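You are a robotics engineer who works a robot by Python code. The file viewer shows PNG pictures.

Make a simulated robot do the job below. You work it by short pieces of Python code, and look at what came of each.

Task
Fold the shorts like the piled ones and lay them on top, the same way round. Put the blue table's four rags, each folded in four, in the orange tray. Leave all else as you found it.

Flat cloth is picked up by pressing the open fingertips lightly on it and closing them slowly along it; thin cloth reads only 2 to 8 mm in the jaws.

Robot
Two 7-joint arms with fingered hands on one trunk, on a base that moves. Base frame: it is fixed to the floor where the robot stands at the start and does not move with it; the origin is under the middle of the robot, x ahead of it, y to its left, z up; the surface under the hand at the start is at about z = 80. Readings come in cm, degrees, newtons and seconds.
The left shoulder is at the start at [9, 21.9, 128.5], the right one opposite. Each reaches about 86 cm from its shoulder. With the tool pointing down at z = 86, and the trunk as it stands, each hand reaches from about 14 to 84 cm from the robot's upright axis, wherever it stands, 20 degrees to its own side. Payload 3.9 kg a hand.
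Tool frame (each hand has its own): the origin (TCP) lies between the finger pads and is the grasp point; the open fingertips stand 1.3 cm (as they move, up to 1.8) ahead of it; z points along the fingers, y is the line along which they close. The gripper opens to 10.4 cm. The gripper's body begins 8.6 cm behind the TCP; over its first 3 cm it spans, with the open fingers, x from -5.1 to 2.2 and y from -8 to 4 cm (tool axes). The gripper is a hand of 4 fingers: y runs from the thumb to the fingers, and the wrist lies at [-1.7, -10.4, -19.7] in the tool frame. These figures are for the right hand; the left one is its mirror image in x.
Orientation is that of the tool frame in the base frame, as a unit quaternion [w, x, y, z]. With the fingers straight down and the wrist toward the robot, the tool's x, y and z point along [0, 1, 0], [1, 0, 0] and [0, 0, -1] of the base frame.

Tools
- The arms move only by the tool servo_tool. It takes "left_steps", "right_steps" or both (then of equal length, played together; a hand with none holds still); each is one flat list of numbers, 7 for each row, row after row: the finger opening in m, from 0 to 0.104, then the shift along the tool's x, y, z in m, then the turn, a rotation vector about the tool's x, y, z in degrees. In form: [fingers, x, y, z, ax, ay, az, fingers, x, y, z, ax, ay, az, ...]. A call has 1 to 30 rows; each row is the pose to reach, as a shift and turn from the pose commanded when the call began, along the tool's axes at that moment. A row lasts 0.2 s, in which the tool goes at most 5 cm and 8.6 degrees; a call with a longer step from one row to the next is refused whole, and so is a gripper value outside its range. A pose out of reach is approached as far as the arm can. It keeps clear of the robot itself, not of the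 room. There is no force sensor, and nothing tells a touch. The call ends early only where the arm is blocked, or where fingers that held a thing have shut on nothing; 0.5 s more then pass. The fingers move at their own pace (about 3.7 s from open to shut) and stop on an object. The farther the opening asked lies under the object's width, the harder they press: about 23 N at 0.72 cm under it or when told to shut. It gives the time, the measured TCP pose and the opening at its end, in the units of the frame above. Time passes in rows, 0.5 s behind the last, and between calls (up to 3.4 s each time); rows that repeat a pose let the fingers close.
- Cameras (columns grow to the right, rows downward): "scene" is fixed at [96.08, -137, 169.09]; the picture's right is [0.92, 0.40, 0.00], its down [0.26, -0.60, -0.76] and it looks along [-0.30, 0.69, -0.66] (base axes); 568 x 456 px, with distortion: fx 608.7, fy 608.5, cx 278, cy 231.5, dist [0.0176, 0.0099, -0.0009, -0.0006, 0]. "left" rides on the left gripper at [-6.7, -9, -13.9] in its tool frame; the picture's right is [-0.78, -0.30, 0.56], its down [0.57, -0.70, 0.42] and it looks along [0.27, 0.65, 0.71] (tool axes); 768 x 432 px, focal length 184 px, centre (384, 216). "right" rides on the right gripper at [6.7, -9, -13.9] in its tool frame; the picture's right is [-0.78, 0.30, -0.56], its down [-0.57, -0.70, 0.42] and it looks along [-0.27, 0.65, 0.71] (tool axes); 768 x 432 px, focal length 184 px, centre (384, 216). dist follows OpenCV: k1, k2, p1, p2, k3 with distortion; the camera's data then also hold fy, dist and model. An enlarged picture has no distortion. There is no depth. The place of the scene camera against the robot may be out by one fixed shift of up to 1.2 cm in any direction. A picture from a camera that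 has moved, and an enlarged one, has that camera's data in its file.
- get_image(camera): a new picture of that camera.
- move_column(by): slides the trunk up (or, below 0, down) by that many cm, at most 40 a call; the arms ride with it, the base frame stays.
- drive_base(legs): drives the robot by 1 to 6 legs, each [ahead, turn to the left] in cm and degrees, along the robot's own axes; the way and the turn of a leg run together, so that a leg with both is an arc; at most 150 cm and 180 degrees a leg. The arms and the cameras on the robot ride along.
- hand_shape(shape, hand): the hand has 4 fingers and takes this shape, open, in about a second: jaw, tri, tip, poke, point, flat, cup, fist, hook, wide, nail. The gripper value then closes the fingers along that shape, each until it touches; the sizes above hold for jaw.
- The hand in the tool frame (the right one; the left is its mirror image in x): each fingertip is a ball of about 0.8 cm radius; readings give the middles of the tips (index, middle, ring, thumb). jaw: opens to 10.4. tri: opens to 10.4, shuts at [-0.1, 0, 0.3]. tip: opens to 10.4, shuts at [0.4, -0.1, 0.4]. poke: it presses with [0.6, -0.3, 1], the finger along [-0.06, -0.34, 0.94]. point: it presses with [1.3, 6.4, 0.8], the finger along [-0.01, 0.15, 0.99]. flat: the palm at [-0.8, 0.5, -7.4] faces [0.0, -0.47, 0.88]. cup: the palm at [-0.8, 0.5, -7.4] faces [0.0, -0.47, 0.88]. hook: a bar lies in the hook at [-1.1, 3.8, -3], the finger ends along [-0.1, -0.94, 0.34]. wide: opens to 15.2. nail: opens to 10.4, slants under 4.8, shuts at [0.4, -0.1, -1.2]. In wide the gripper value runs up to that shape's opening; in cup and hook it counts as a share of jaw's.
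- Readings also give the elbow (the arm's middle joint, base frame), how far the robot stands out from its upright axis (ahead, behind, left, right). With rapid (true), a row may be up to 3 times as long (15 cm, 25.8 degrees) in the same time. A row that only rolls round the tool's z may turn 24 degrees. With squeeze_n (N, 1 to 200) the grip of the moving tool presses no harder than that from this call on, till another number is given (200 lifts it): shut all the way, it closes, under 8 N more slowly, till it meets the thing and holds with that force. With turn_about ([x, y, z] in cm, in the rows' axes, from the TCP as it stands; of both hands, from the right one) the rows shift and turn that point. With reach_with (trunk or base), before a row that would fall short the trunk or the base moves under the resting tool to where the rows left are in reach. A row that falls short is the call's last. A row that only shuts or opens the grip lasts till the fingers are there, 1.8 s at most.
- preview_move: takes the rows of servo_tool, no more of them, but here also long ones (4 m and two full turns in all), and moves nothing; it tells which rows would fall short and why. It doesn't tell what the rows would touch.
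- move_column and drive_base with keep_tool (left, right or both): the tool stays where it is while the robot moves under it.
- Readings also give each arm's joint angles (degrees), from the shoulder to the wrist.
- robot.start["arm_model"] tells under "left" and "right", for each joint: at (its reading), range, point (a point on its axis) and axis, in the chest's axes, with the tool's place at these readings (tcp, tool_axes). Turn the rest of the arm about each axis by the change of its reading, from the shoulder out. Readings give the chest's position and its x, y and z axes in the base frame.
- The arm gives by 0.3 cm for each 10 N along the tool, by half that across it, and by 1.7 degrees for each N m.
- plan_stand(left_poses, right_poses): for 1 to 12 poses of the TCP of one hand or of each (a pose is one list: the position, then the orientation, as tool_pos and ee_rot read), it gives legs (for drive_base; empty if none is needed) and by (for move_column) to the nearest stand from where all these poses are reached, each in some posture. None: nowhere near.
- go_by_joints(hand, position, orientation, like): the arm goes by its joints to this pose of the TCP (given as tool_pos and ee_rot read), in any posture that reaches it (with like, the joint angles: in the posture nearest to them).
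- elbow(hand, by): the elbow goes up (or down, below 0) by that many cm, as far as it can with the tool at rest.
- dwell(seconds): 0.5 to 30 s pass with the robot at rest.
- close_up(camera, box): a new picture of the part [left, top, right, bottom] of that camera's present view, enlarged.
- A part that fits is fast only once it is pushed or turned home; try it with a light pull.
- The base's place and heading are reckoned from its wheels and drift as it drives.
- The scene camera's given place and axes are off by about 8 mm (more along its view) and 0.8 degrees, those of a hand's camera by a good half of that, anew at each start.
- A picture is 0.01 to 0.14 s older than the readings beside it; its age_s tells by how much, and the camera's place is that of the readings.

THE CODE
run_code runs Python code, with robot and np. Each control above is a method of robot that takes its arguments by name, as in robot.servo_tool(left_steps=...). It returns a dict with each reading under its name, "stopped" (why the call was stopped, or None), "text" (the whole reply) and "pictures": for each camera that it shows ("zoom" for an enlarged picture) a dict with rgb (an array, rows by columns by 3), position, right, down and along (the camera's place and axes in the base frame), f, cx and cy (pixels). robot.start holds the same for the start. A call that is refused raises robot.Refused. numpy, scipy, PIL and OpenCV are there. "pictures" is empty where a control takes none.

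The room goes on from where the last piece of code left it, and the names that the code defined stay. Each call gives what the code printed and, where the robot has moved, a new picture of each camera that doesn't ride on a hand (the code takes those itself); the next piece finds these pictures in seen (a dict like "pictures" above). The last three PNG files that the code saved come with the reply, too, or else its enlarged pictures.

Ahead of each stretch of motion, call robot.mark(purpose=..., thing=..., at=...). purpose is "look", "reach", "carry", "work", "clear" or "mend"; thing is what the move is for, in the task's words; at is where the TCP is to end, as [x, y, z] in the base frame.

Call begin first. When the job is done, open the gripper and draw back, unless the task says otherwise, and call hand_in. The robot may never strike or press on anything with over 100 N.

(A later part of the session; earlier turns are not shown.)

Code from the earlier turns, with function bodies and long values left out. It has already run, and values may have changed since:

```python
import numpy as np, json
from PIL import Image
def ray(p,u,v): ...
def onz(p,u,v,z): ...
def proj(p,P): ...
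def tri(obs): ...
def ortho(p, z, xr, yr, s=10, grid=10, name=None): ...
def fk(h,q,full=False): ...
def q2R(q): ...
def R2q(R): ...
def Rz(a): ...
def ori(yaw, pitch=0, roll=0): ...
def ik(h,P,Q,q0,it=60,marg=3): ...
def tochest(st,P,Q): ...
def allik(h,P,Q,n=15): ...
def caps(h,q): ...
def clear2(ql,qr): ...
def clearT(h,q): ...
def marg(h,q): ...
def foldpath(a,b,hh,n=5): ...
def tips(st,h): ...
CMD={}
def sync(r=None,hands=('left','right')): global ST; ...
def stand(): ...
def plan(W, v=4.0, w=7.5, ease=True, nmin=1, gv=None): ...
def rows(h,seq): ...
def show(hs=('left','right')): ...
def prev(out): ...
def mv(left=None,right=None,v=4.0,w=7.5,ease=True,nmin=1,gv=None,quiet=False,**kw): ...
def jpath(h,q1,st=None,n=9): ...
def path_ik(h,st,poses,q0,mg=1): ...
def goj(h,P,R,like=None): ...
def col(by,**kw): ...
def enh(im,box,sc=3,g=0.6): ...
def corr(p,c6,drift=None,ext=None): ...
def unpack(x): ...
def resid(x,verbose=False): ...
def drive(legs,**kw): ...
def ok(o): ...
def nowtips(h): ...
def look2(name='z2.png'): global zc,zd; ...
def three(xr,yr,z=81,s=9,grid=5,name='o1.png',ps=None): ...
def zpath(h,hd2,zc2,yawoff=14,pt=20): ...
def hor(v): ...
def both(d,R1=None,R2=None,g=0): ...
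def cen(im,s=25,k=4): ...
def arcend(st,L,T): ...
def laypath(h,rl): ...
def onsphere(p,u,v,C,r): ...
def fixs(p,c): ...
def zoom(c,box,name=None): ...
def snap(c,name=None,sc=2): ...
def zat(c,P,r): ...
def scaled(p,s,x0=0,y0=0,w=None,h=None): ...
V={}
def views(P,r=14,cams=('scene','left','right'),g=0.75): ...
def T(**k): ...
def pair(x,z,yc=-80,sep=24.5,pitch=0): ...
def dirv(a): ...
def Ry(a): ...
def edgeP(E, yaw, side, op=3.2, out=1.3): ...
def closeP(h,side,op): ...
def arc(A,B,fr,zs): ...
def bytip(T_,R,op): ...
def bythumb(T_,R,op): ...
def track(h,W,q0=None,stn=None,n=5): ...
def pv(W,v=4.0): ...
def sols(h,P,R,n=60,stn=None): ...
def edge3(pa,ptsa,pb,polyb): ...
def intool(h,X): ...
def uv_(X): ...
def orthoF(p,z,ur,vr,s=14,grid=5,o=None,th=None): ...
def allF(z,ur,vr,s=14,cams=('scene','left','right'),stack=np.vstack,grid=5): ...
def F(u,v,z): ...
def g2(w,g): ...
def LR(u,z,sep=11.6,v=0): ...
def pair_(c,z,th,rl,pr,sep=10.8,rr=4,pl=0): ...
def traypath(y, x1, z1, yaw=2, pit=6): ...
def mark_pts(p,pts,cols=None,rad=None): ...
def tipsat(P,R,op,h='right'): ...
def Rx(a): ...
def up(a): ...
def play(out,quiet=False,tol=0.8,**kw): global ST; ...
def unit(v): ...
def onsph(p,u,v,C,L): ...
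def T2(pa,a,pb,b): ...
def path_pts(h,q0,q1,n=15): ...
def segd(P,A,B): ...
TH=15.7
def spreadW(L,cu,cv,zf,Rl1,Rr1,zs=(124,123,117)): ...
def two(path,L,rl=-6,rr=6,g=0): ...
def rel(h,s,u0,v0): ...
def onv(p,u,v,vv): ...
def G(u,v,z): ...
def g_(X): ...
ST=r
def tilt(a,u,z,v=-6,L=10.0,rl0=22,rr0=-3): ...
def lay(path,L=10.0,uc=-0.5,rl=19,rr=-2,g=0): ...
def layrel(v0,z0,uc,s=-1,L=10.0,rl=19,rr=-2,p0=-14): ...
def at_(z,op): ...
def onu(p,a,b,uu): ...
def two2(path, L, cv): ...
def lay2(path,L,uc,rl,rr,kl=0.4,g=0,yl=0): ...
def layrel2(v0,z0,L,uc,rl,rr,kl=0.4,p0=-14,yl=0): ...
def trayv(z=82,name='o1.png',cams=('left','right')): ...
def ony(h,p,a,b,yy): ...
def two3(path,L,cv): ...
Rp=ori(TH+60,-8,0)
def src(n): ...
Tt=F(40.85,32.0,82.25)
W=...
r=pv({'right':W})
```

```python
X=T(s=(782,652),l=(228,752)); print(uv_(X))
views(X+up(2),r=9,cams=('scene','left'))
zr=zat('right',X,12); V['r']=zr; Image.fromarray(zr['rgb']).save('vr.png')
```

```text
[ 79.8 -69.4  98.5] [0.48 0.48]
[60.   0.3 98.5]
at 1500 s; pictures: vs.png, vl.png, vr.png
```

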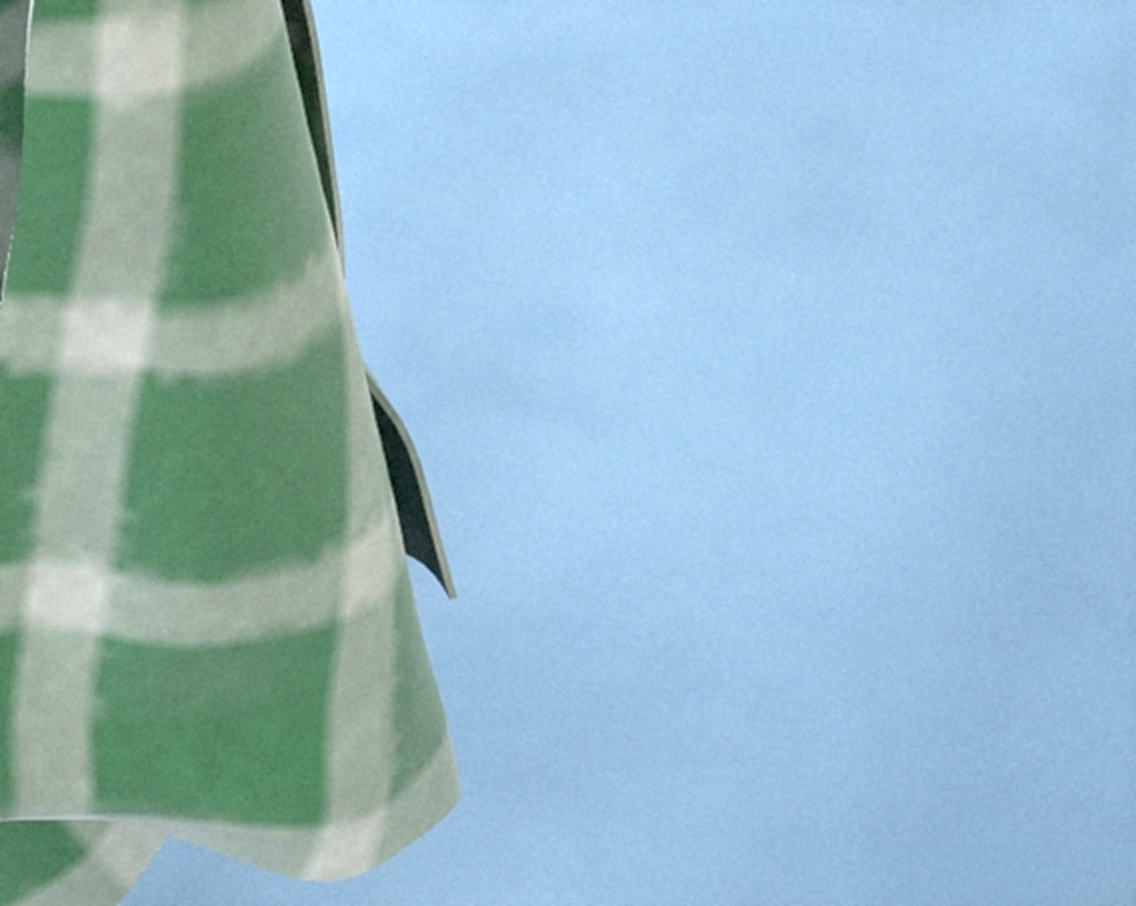

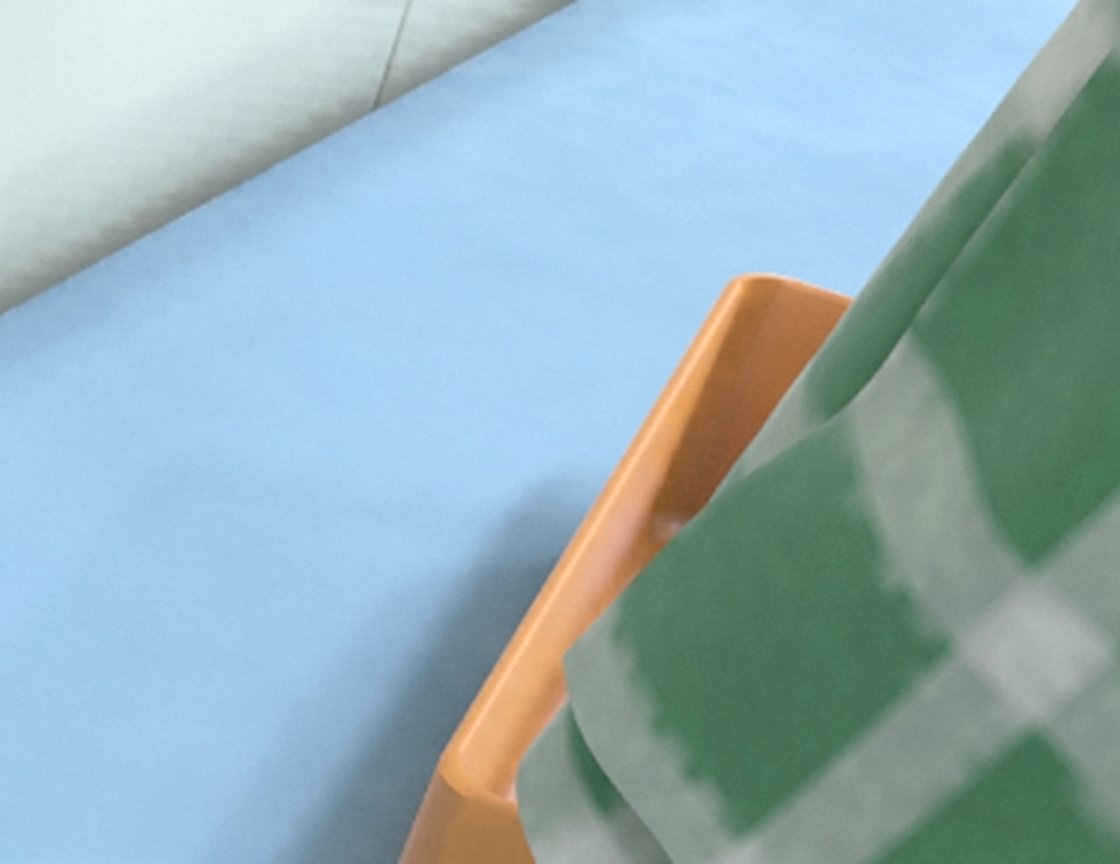

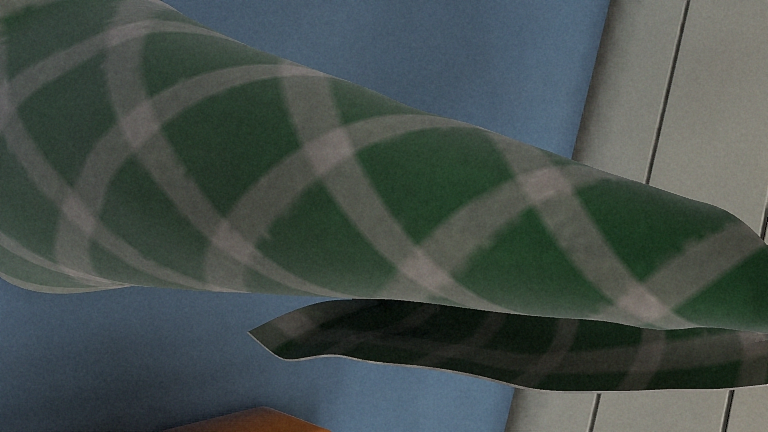

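```python
views(F(56,0,100),r=10,cams=('scene','left'))
print(V['l']['position'],uv_(V['l']['position']))
```

```text
[ 65.80916119 -30.55479755 118.26484661] [ 57.   41.5 118.3]
at 1500 s; pictures: vs.png, vl.png
```

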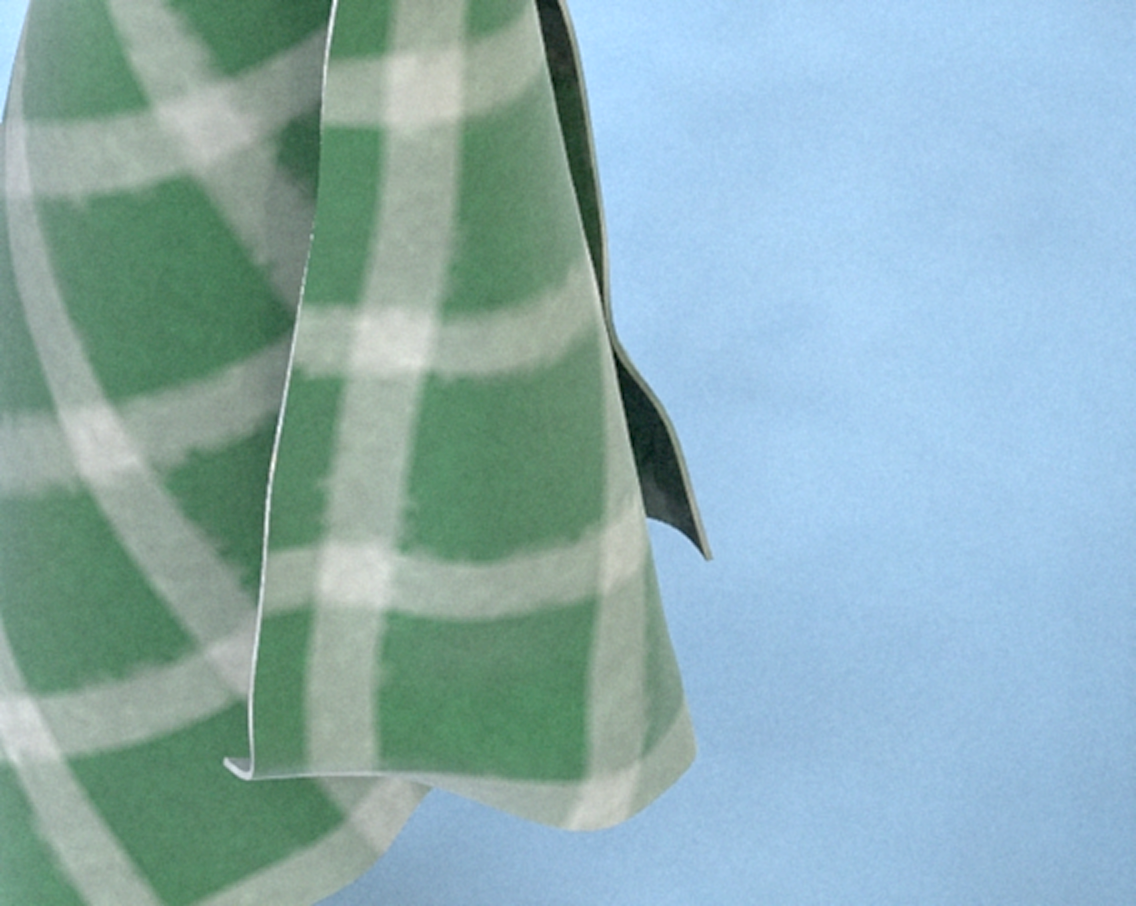

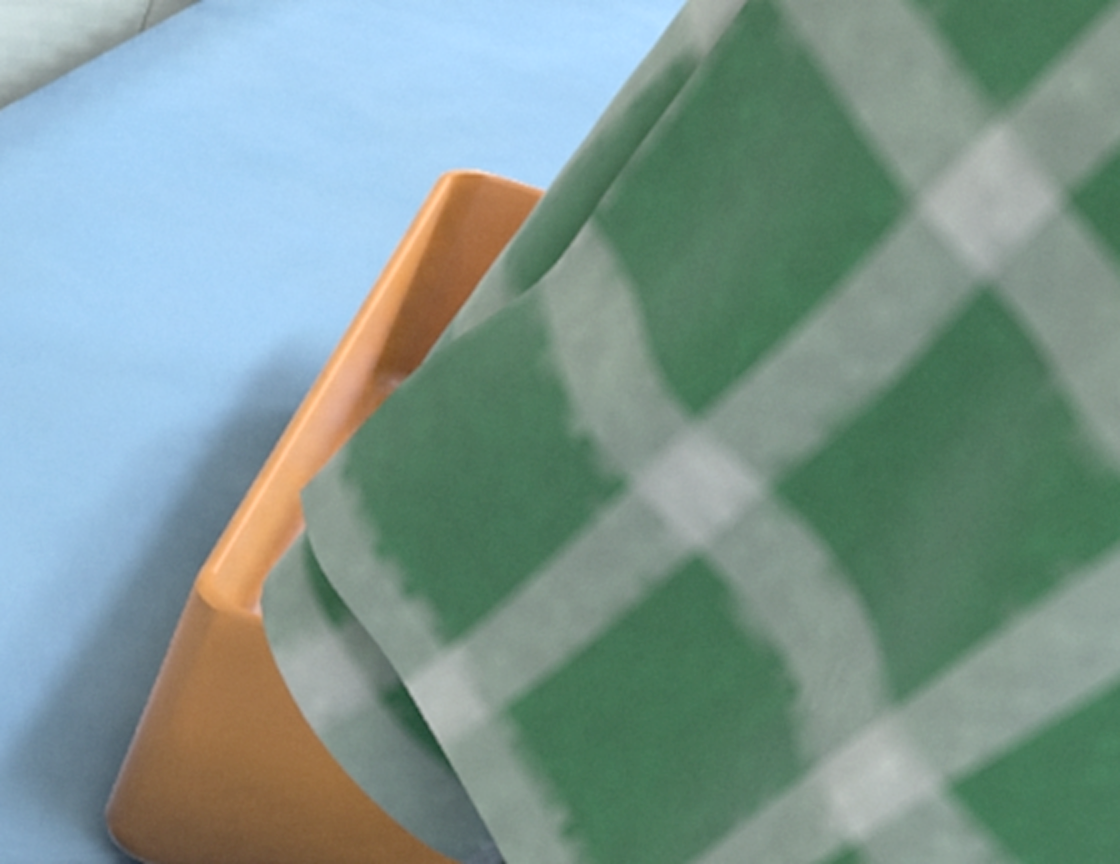

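```python
Xc=T(s=(709,559),l=(301,490)); print('corner',uv_(Xc), np.linalg.norm(Xc-CMD['right'][0]))
e=edge3(V['s'],[(690,480),(668,415),(640,375),(613,335),(604,220),(590,120),(566,10)],V['l'],[(301,490),(350,432),(400,385),(460,340),(550,272),(595,213),(660,120),(745,5)])
for X,er in e: print('edge',uv_(X),round(er,2))
e=edge3(V['s'],[(690,537),(670,524),(648,517)],V['l'],[(301,490),(312,555),(360,625),(410,692),(500,860)])
for X,er in e: print('bottom',uv_(X),round(er,2))
e=edge3(V['s'],[(695,755),(660,795),(620,822),(580,830)],V['l'],[(300,535),(270,570),(262,610),(280,680),(340,770),(400,830),(450,860)])
for X,er in e: print('lobe',uv_(X),round(er,2))
for px in [(410,692),(500,860),(695,485),(880,780),(990,195)]:
    print(px,[uv_(onv(V['l'],px[0],px[1],vv)) for vv in (2,4,6)])
```

```text
[ 79.  -70.4  97.8] [0.21 0.21]
corner [58.9 -0.5 97.8] 27.105475772935677
edge [58.2 -0.8 99.9] 0.0
edge [ 57.8  -0.3 100.9] 0.0
edge [ 57.3  -0.3 101.8] 0.01
edge [ 56.8  -0.9 103.2] 0.0
edge [ 5.65e+01 -1.00e-01  1.05e+02] 0.0
edge [ 56.2   0.8 106.3] 0.07
edge [ 55.9   2.8 106.9] 0.37
bottom [58.3  0.5 97.2] 0.0
bottom [58.   0.9 97.1] 0.0
bottom [57.6  1.1 97. ] 0.0
lobe [58.8 -2.  94.5] 0.0
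lobe [58.2 -2.2 93.6] 0.01
lobe [57.6 -2.4 93. ] 0.0
lobe [56.9 -2.2 92.6] 0.01
(410, 692) [array([56.7, 75.4, 96.6]), array([57.3, 77.3, 97.7]), array([57.9, 79.2, 98.8])]
(500, 860) [array([54.6, 76. , 94.5]), array([55.3, 77.8, 95.7]), array([56. , 79.7, 96.9])]
(695, 485) [array([ 54.6,  76. , 100.8]), array([ 55.3,  77.8, 101.7]), array([ 56. ,  79.7, 102.6])]
(880, 780) [array([50.8, 77. , 97.7]), array([51.7, 78.9, 98.8]), array([52.5, 80.7, 99.8])]
(990, 195) [array([ 53.1,  76.4, 105.3]), array([ 54. ,  78.2, 106. ]), array([ 54.7,  80.1, 106.6])]
at 1500 s; pictures: none, as the robot has not moved
```

```python
for px in [(410,692),(500,860),(695,485),(880,780),(990,195)]:
    print(px,[np.round(onv(V['l'],px[0],px[1],vv),1) for vv in (2,4,6)])
for d in (70,85,100):
    for pos in [(48,0,124),(50,-2,124)]:
        print(d,pos)
        W=[(F(*pos),ori(TH+42+d/2,0,-45),0),(F(*pos),ori(TH+42+d,0,-45),0)]
        track('right',W)
for fd in (20,35,50):
    R=ori(TH+fd-90,0,-70); P=F(50,5.5,99.5)
    print(fd); track('left',[(P+12*dirv(TH+fd),R,3.2),(P,R,3.2)])
```

```text
(410, 692) [array([56.4,  2. , 96.6]), array([56.5,  4. , 97.7]), array([56.5,  6. , 98.8])]
(500, 860) [array([54.2,  2. , 94.5]), array([54.4,  4. , 95.7]), array([54.5,  6. , 96.9])]
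(695, 485) [array([ 54.2,   2. , 100.8]), array([ 54.4,   4. , 101.7]), array([ 54.5,   6. , 102.6])]
(880, 780) [array([50.3,  2. , 97.7]), array([50.6,  4. , 98.8]), array([50.9,  6. , 99.8])]
(990, 195) [array([ 52.7,   2. , 105.3]), array([ 53.,   4., 106.]), array([ 53.2,   6. , 106.6])]
70 (48, 0, 124)
right [ 68. -73. 124.] [ 99  73 -65 141  68 -62  12] 0.0
right [ 68. -73. 124.] [ 81  78 -46 133 106 -47 -46] 0.0
70 (50, -2, 124)
right [ 71. -74. 124.] [ 99  77 -67 140  69 -58   8] 0.0
right [ 71. -74. 124.] [ 82  80 -48 130 112 -47 -53] 0.0
85 (48, 0, 124)
right [ 68. -73. 124.] [ 95  76 -62 141  72 -56   3] 0.0
right [ 68. -73. 124.] [ 73  71 -36 125 121 -57 -69] 0.0
85 (50, -2, 124)
right [ 71. -74. 124.] [ 96  79 -65 139  75 -51  -2] 0.0
right [ 71. -74. 124.] [ 73  73 -37 121 125 -58 -75] 0.0
100 (48, 0, 124)
right [ 68. -73. 124.] [ 95  79 -62 140  80 -48  -8] 0.0
right [ 68. -73. 124.] [ 69  61 -29 115 128 -72 -85] 0.0
100 (50, -2, 124)
right [ 71. -74. 124.] [ 94  82 -63 138  84 -46 -15] 0.0
right [ 71. -74. 124.] [ 68  61 -28 111 129 -75 -88] 0.0
20
left [ 79. -60. 100.] [  67   20  -18   26  105 -112  -20] 4.0
left [ 69. -67. 100.] [ 48  33 -32  68 126 -98  -6] 2.4
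35
left [ 76. -58. 100.] [  62   29  -26   32  119 -103  -17] 0.0
left [ 69. -67. 100.] [ 35  36 -21  85 118 -86   5] 0.0
50
left [ 74. -56. 100.] [ 39  43 -20  71 123 -83  -1] 0.0
left [ 69. -67. 100.] [ 23  36 -15 100 109 -73  14] 0.0
at 1500 s; pictures: none, as the robot has not moved
```

```python
WR=[(F(51,-1,124),ori(TH+87,0,-45),0),(F(50,-2,124),ori(TH+132,0,-45),0)]
WL=[(F(60,24,101.5),ori(TH-45,0,-58),3.6),(F(57.5,12.5,100),ori(TH-45,0,-70),3.6)]
track('right',WR); track('left',WL)
r=pv({'left':WL,'right':WR})
if 'every row is in reach' in r['text']:
    robot.mark(purpose='reach',thing='green rag',at=[float(x) for x in WL[-1][0]])
    mv(left=WL,right=WR,v=3,w=6)
```

```text
right [ 72. -73. 124.] [ 96  77 -65 137  76 -50  -6] 0.0
right [ 71. -74. 124.] [ 71  69 -33 117 127 -64 -80] 0.0
left [ 73. -47. 102.] [ 52  49 -26  53 123 -95 -15] 0.0
left [ 74. -58. 100.] [ 41  37 -17  68 118 -88   0] 0.0
every row is in reach
left fingertips at the last pose, as now bent (base frame): [[76.1, -60.1, 100.6], [76.4, -59.5, 98.7], [76.9, -58.5, 96.9], [72.1, -57.4, 99.8]]
right fingertips at the last pose, as now bent (base frame): [[70.2, -74.4, 123.1], [71.0, -73.5, 124.4], [71.7, -72.7, 126.0], [71.2, -74.5, 123.8]]
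left [74.35, -58.3, 99.87] err [ 0.18  0.01 -0.13] rot 0.3 gap 3.48 q [52, 49, -43, 64, 141, -79, -9] tipz [100.56  98.67  96.86  99.78]
right [70.67, -74.5, 123.93] err [-0.21 -0.2  -0.07] rot 0.6 gap 0.0 q [86, 78, -51, 117, 140, -57, -88] tipz [123.09 124.39 125.9  123.83]
at 1504 s; pictures: scene
```

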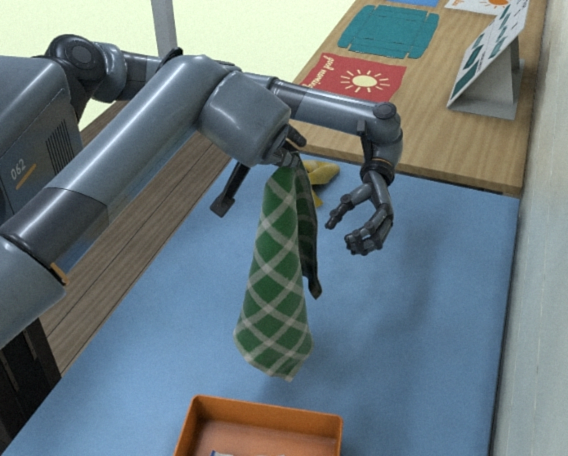

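```python
views(F(50,3,100),r=9)
```

```text
at 1507 s; pictures: vs.png, vl.png, vr.png
```

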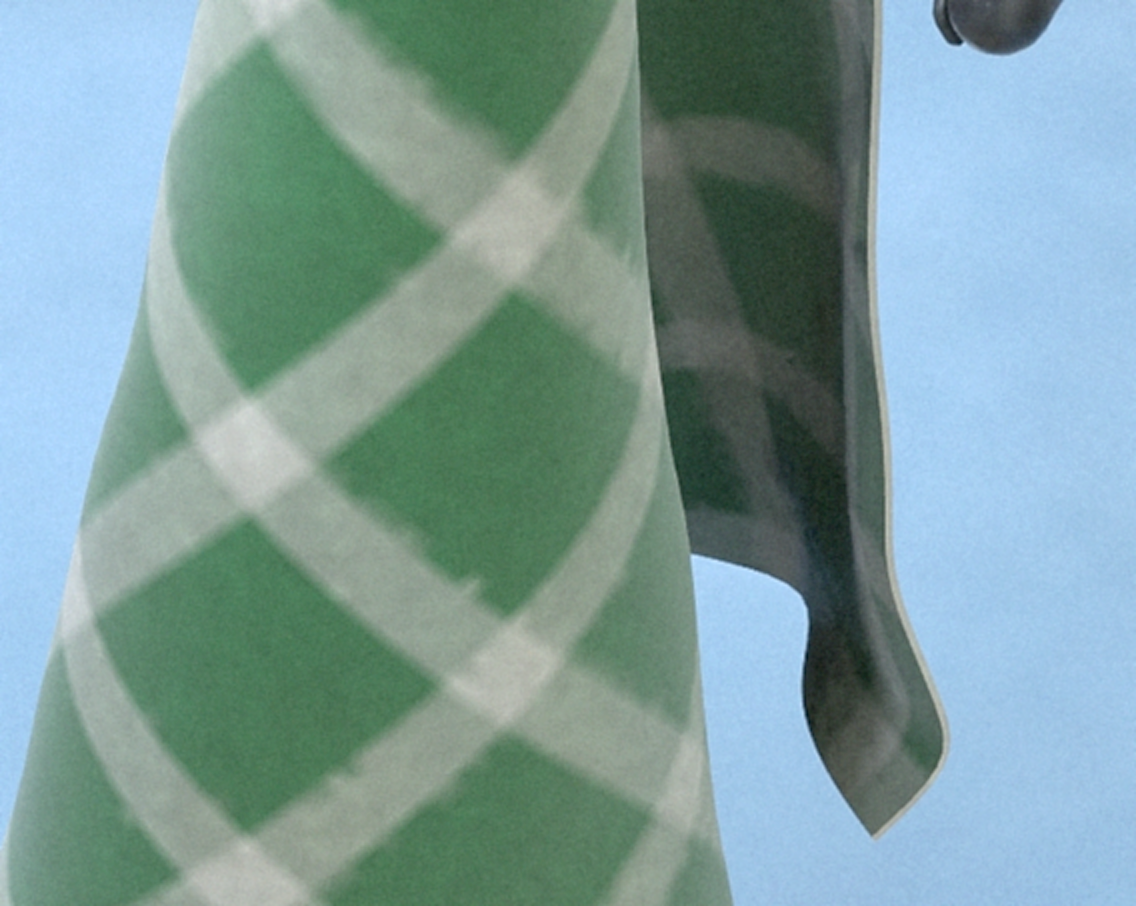

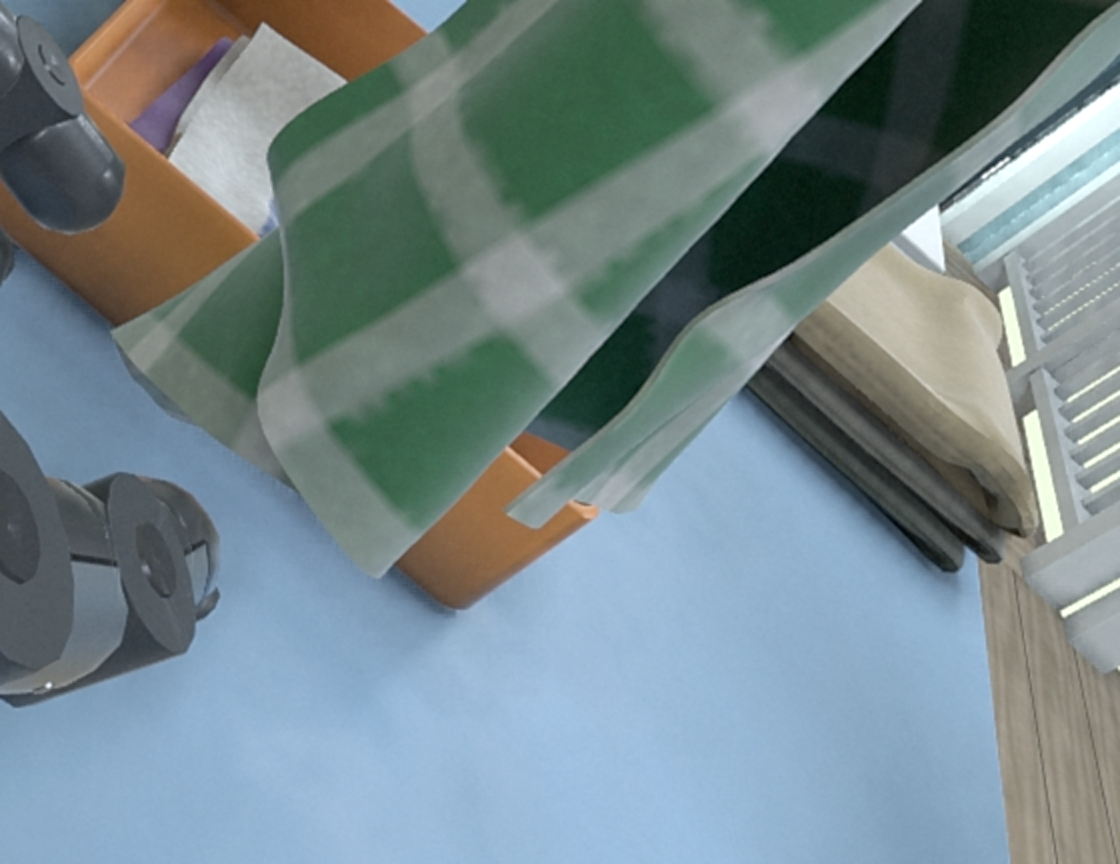

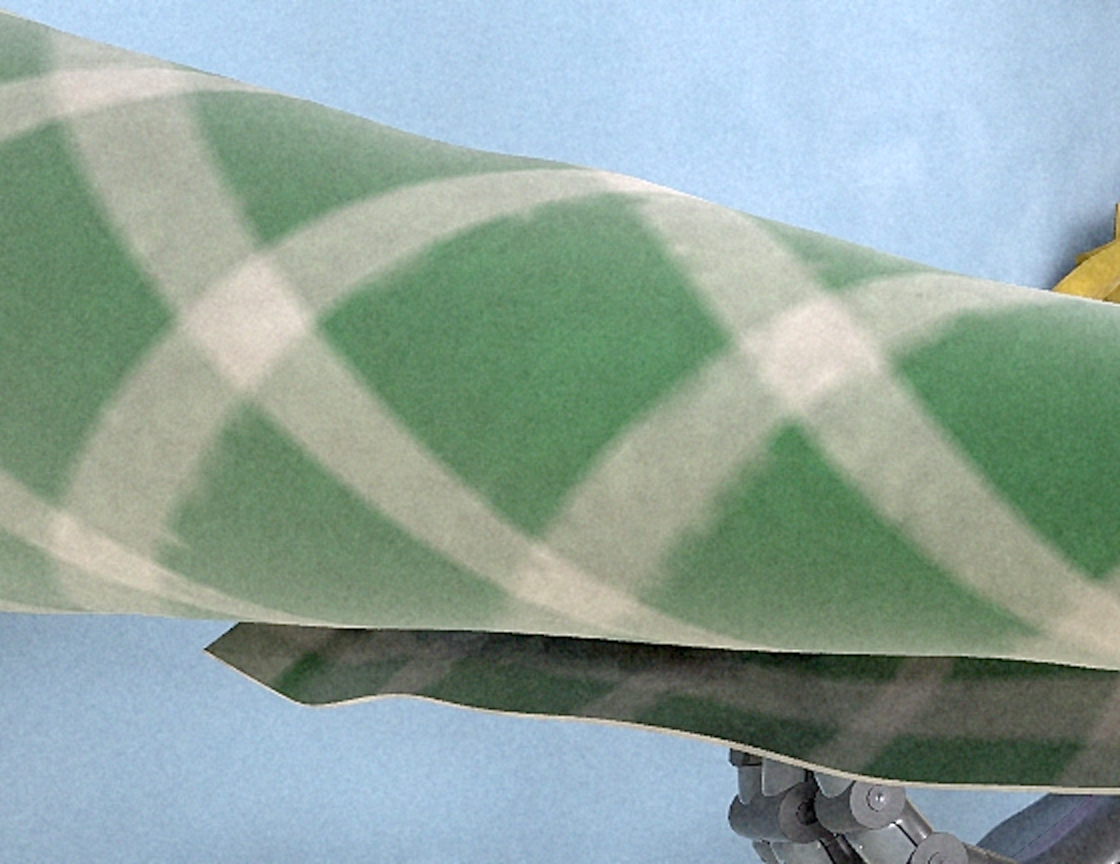

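```python
pl=V['l']; print(uv_(pl['position']))
Pp=np.array(ST['right_tool_pos']) if 'right_tool_pos' in ST else CMD['right'][0]
for px,zs in [((507,513),(97.3,97.8,98.3)),((537,527),(97,97.5)),((620,512),(95,96)),((600,430),(99.5,100,100.5)),((700,315),(102,103)),((800,260),(103.5,104.5)),((950,155),(106,107)),((378,577),(93,94,95)),((260,400),(92.6,93.5)),((540,410),(97,98,99))]:
    print(px,[ (uv_(onz(pl,*px,z)).tolist(), round(float(np.linalg.norm(onz(pl,*px,z)-CMD['right'][0])),1)) for z in zs])
# predicted by rigid turn
def rot90(p): 
    o=np.array(p)-[52,0,0]; return F(50-o[1],-2+o[0],o[2])
pred=[rot90(p) for p in [(58.9,-0.5,97.8),(58.2,-.8,99.9),(57.3,-.3,101.8),(56.8,-.9,103.2),(56.5,-.1,105),(57.6,1.1,97),(56.4,2,96.6),(54.3,3,95.1),(58.8,-2,94.5),(57.6,-2.4,93)]]
zl=zat('left',F(50,4,100),10)
Image.fromarray(mark_pts(pl,pred)).save('vl.png')
X2=T(s=(875,837),r=(205,650)); print(uv_(X2))
X2=T(s=(875,837),l=(280,228)); print(uv_(X2))
```

```text
[ 59.2  26.8 111.1]
(507, 513) [([48.8, 4.2, 97.3], 27.4), ([49.1, 5.0, 97.8], 27.1), ([49.5, 5.8, 98.3], 26.9)]
(537, 527) [([47.8, 3.4, 97.0], 27.6), ([48.2, 4.2, 97.5], 27.3)]
(620, 512) [([43.9, -2.8, 95.0], 29.6), ([44.9, -1.0, 96.0], 28.5)]
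(600, 430) [([48.6, 3.5, 99.5], 25.2), ([49.1, 4.5, 100.0], 24.9), ([49.5, 5.5, 100.5], 24.7)]
(700, 315) [([48.7, 2.5, 102.0], 22.5), ([49.9, 5.2, 103.0], 22.2)]
(800, 260) [([47.8, 1.2, 103.5], 20.9), ([49.3, 4.5, 104.5], 20.6)]
(950, 155) [([46.4, -1.7, 106.0], 18.4), ([48.9, 3.8, 107.0], 18.0)]
(378, 577) [([48.5, 2.4, 93.0], 31.3), ([49.1, 3.7, 94.0], 30.6), ([49.7, 5.1, 95.0], 29.9)]
(260, 400) [([52.1, -0.4, 92.6], 31.5), ([52.5, 0.9, 93.5], 30.7)]
(540, 410) [([48.0, -0.4, 97.0], 27.1), ([48.8, 1.5, 98.0], 26.3), ([49.6, 3.5, 99.0], 25.6)]
[ 75.2 -71.5  95.5] [0.18 0.18]
[54.9 -0.5 95.5]
[ 75.2 -71.9  96.1] [0.3 0.3]
[54.8 -0.8 96.1]
at 1509 s; pictures: vl.png
```

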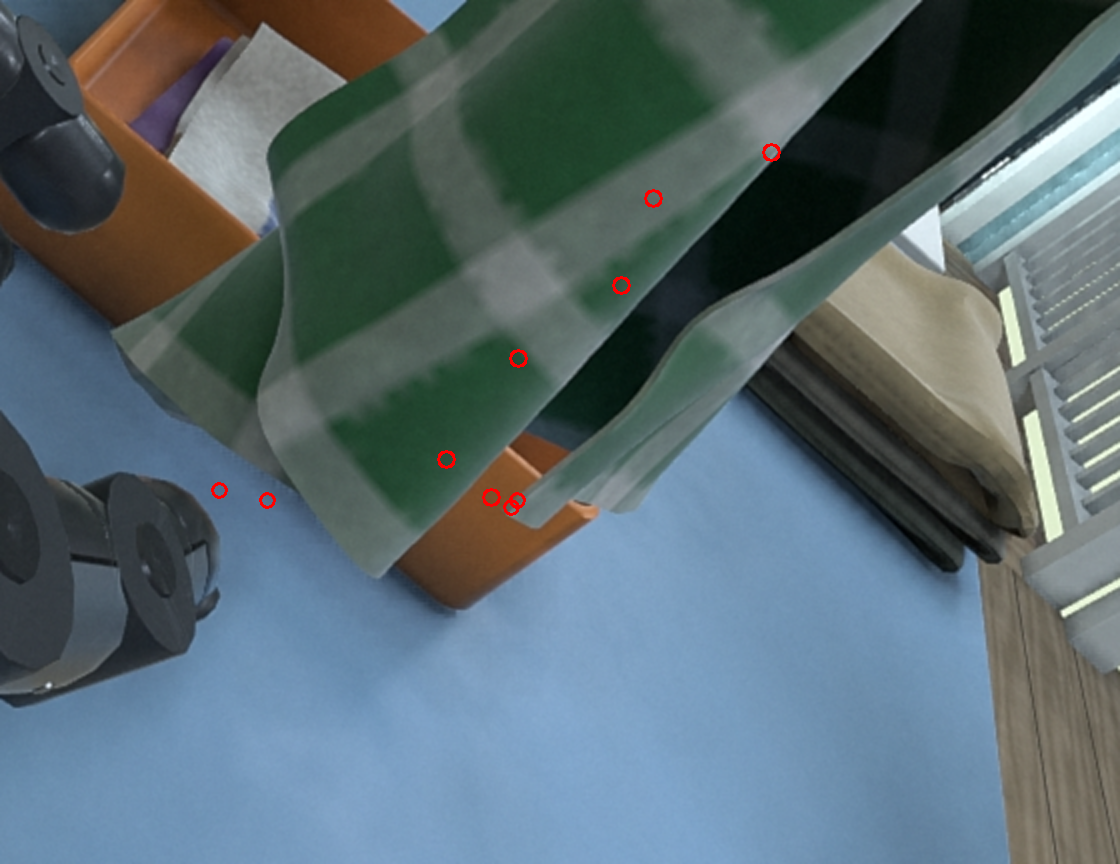

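```python
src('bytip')
pl_old=V['l']
views(F(50,3,100),r=9,cams=('left',))
print(np.abs(V['l']['rgb'].astype(float)-pl_old['rgb']).mean())
Image.fromarray(mark_pts(V['l'],[F(49.1,5.0,97.8),F(49.1,4.5,100)])).save('vl.png')
```

```text
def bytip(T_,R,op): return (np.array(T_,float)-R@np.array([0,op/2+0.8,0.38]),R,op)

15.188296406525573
at 1509 s; pictures: vl.png
```

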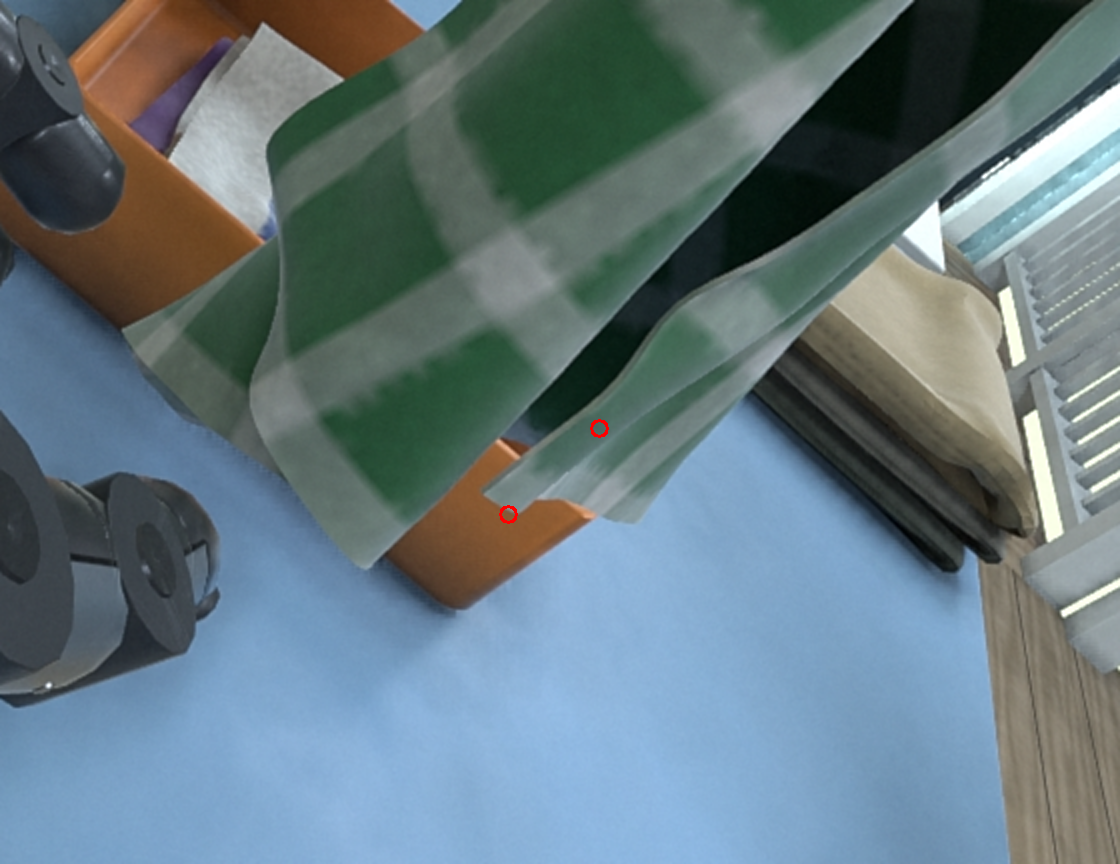

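```python
pl_old=V['l']
Rl=ori(TH-40,0,-70)
W=[bytip(F(50.3,3.7,99.4)+4.2*dirv(TH+50),Rl,3.4)]
track('left',W)
r=pv({'left':W})
if 'every row is in reach' in r['text']:
    robot.mark(purpose='reach',thing='green rag',at=[float(x) for x in W[-1][0]])
    mv(left=W,v=2.5)
    views(F(50,4,99.5),r=6,cams=('scene','left')); V['o']=pl_old
    print([uv_(t) for t in tips(ST,'left')])
```

```text
left [ 69. -64. 100.] [ 25  41 -15  95 115 -75  10] 0.0
every row is in reach
left fingertips at the last pose, as now bent (base frame): [[71.4, -65.2, 100.1], [71.8, -64.6, 98.2], [72.2, -63.7, 96.3], [66.8, -62.7, 99.3]]
left [69.38, -63.6, 99.42] err [ 0.16 -0.06 -0.11] rot 0.4 gap 3.32 q [40, 60, -42, 93, 142, -60, -3] tipz [100.15  98.25  96.36  99.31]
[array([ 52.9,   6.6, 100.2]), array([53.4,  7.1, 98.3]), array([54. ,  7.9, 96.4]), array([49.3, 10.1, 99.3])]
at 1510 s; pictures: scene, vs.png, vl.png
```

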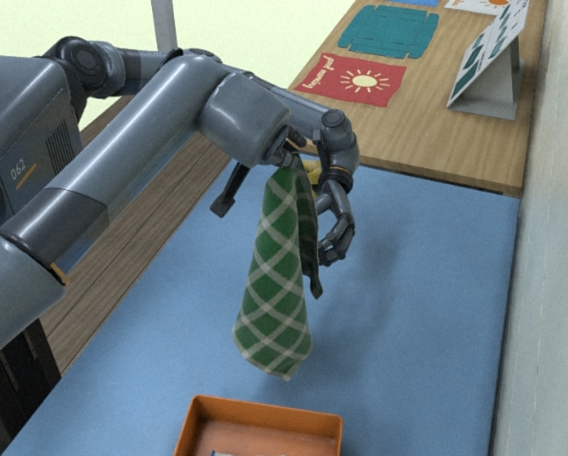

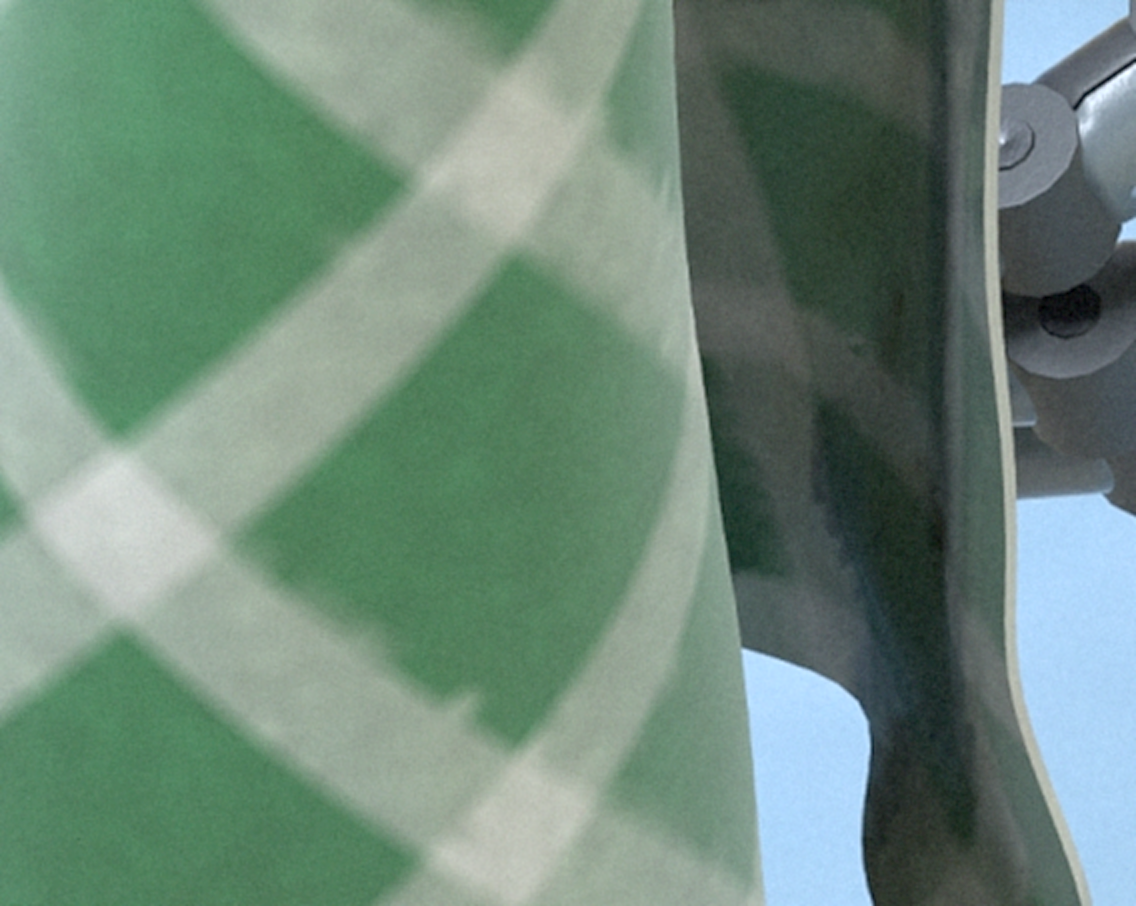

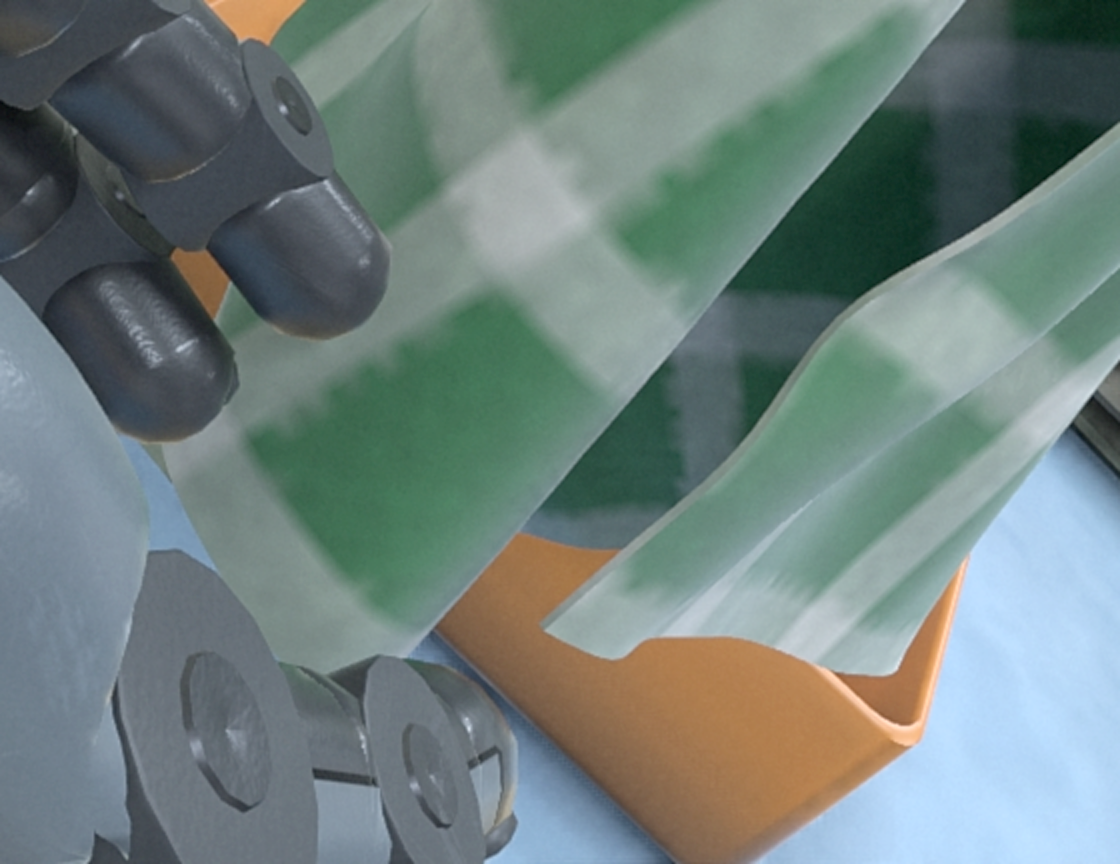

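```python
for a,b in [((484,494),(541,626)),((640,523),(897,674)),((512,513),(622,659)),((675,307),(840,320)),((510,275),(520,205))]:
    print(uv_(T(o=a,l=b)))
pl=V['l']
for px,zs in [((541,626),(97.5,97.8,98.1)),((622,659),(97,97.3,97.6)),((720,470),(100,100.5)),((840,320),(102,102.5)),((600,430),(98,98.5,99))]:
    print(px,[ (uv_(onz(pl,*px,z)).tolist(), round(float(np.linalg.norm(onz(pl,*px,z)-CMD['right'][0])),1)) for z in zs])
d=dirv(TH+50)
tp=tips(ST,'left')
pts=[tp[0]-k*d for k in (3,4.2,6)]+[tp[1]-k*d for k in (4.2,6)]+[tp[3]-6*d]
Image.fromarray(mark_pts(pl,pts,cols=[(255,255,0)]*3+[(255,0,0)]*2+[(0,255,255)],rad=[.8]*6)).save('vl.png')
```

```text
[ 68.  -71.7  95.3] [0.24 0.24]
[47.9  1.3 95.3]
[ 64.3 -79.6  94. ] [0.22 0.22]
[42.2 -5.3 94. ]
[ 67.  -73.9  94.3] [0.14 0.14]
[46.4 -0.6 94.3]
[ 68.4 -73.4 100.5] [0.15 0.15]
[ 47.8  -0.5 100.5]
[ 71.1 -68.7 100.6] [0.05 0.05]
[ 51.7   3.4 100.6]
(541, 626) [([48.4, 4.7, 97.5], 27.4), ([48.5, 5.2, 97.8], 27.2), ([48.5, 5.6, 98.1], 27.0)]
(622, 659) [([47.3, 3.4, 97.0], 27.7), ([47.4, 3.9, 97.3], 27.5), ([47.4, 4.3, 97.6], 27.3)]
(720, 470) [([48.2, 3.8, 100.0], 24.8), ([48.3, 4.7, 100.5], 24.5)]
(840, 320) [([48.4, 3.2, 102.0], 22.7), ([48.6, 4.4, 102.5], 22.5)]
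(600, 430) [([49.1, 1.6, 98.0], 26.3), ([49.2, 2.4, 98.5], 25.9), ([49.3, 3.3, 99.0], 25.6)]
at 1510 s; pictures: vl.png
```

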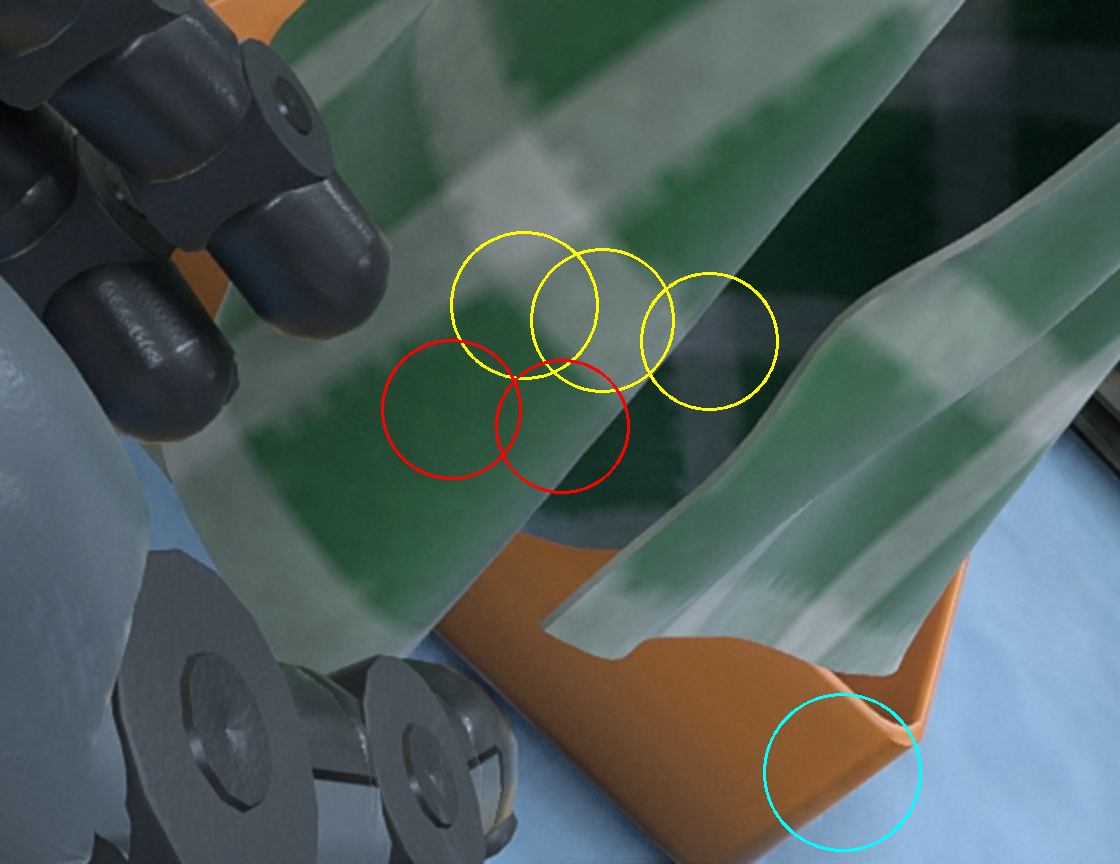

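```python
pl1=V['l']
views(F(50,4,99.5),r=6,cams=('left',))
pl=V['l']; print(np.abs(pl['rgb'].astype(float)-pl1['rgb']).mean())
Image.fromarray(mark_pts(pl,pts,cols=[(255,255,0)]*3+[(255,0,0)]*2+[(0,255,255)],rad=[.8]*6)).save('vl.png')
```

```text
2.5274054095017635
at 1510 s; pictures: vl.png
```

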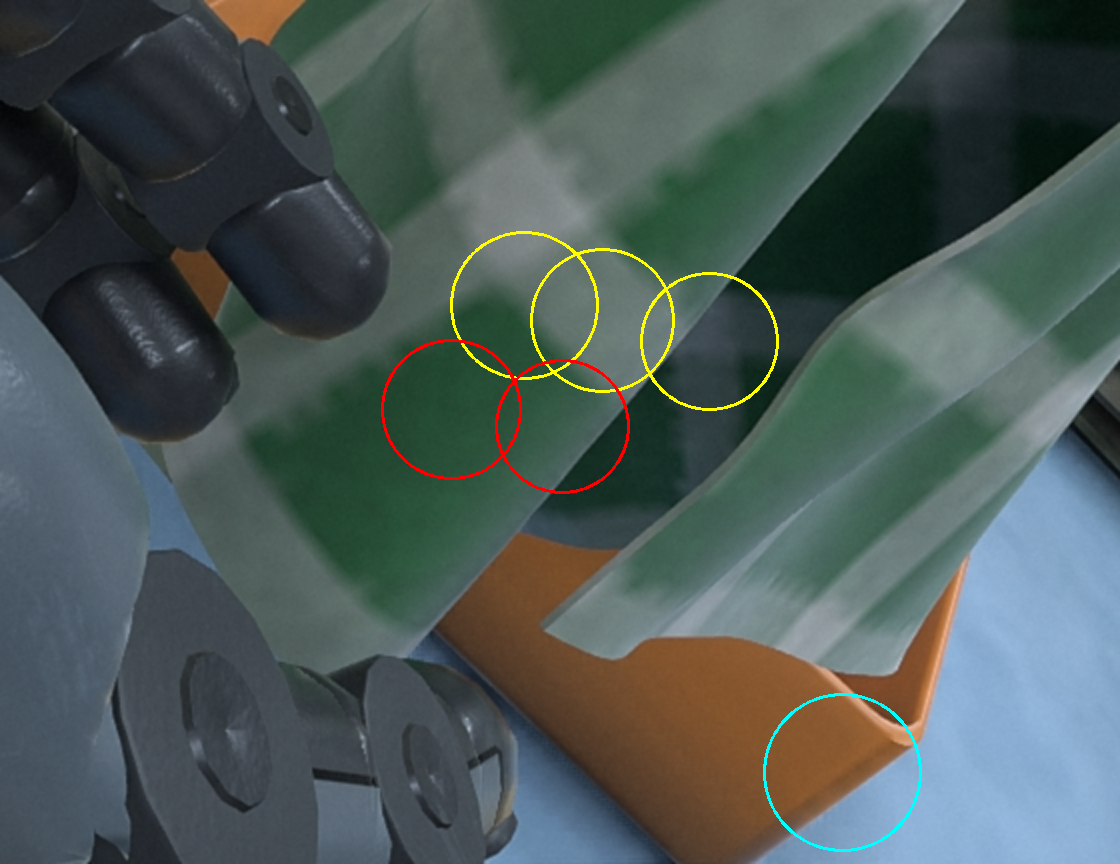

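```python
Rl=ori(TH-22,0,-70)
W=[bytip(F(50.6,6.9,99.3),ori(TH-27,0,-70),3.4),bytip(F(49.6,4.6,99.3),Rl,3.4),bytip(F(48.5,2.5,99.3),Rl,3.4)]
pts=[]
for w in W: t=tipsat(w[0],w[1],3.4,'left'); pts+=[t[0],t[1],t[3]]
Image.fromarray(mark_pts(pl,pts,cols=[(255,255,0),(255,0,0),(0,255,255)]*3,rad=[.8]*9)).save('o1.png')
track('left',W)
r=pv({'left':W})
if 'every row is in reach' in r['text']:
    robot.mark(purpose='reach',thing='green rag',at=[float(x) for x in W[-1][0]])
    mv(left=W,v=[1.5,1.0,0.8],w=5)
    views(F(48,3.5,99.5),r=5,cams=('left',))
    print([uv_(t) for t in tips(ST,'left')])
```

```text
left [ 67. -65.  99.] [ 11  47 -13 114 110 -57  20] 0.0
left [ 66. -67.  99.] [  5  41 -12 121  96 -55  28] 0.0
left [ 66. -70.  99.] [  4  38 -14 124  90 -54  31] 0.0
every row is in reach
left fingertips at the last pose, as now bent (base frame): [[68.3, -70.7, 100.0], [68.4, -70.0, 98.1], [68.5, -69.0, 96.2], [63.3, -69.8, 99.2]]
left [65.94, -69.78, 99.31] err [ 0.17 -0.04 -0.12] rot 0.2 gap 3.32 q [32, 73, -46, 122, 134, -22, 11] tipz [100.06  98.16  96.26  99.18]
[array([ 48.5,   2.1, 100.1]), array([48.8,  2.8, 98.2]), array([49.2,  3.7, 96.3]), array([44. ,  4.4, 99.2])]
at 1513 s; pictures: scene, o1.png, vl.png
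```

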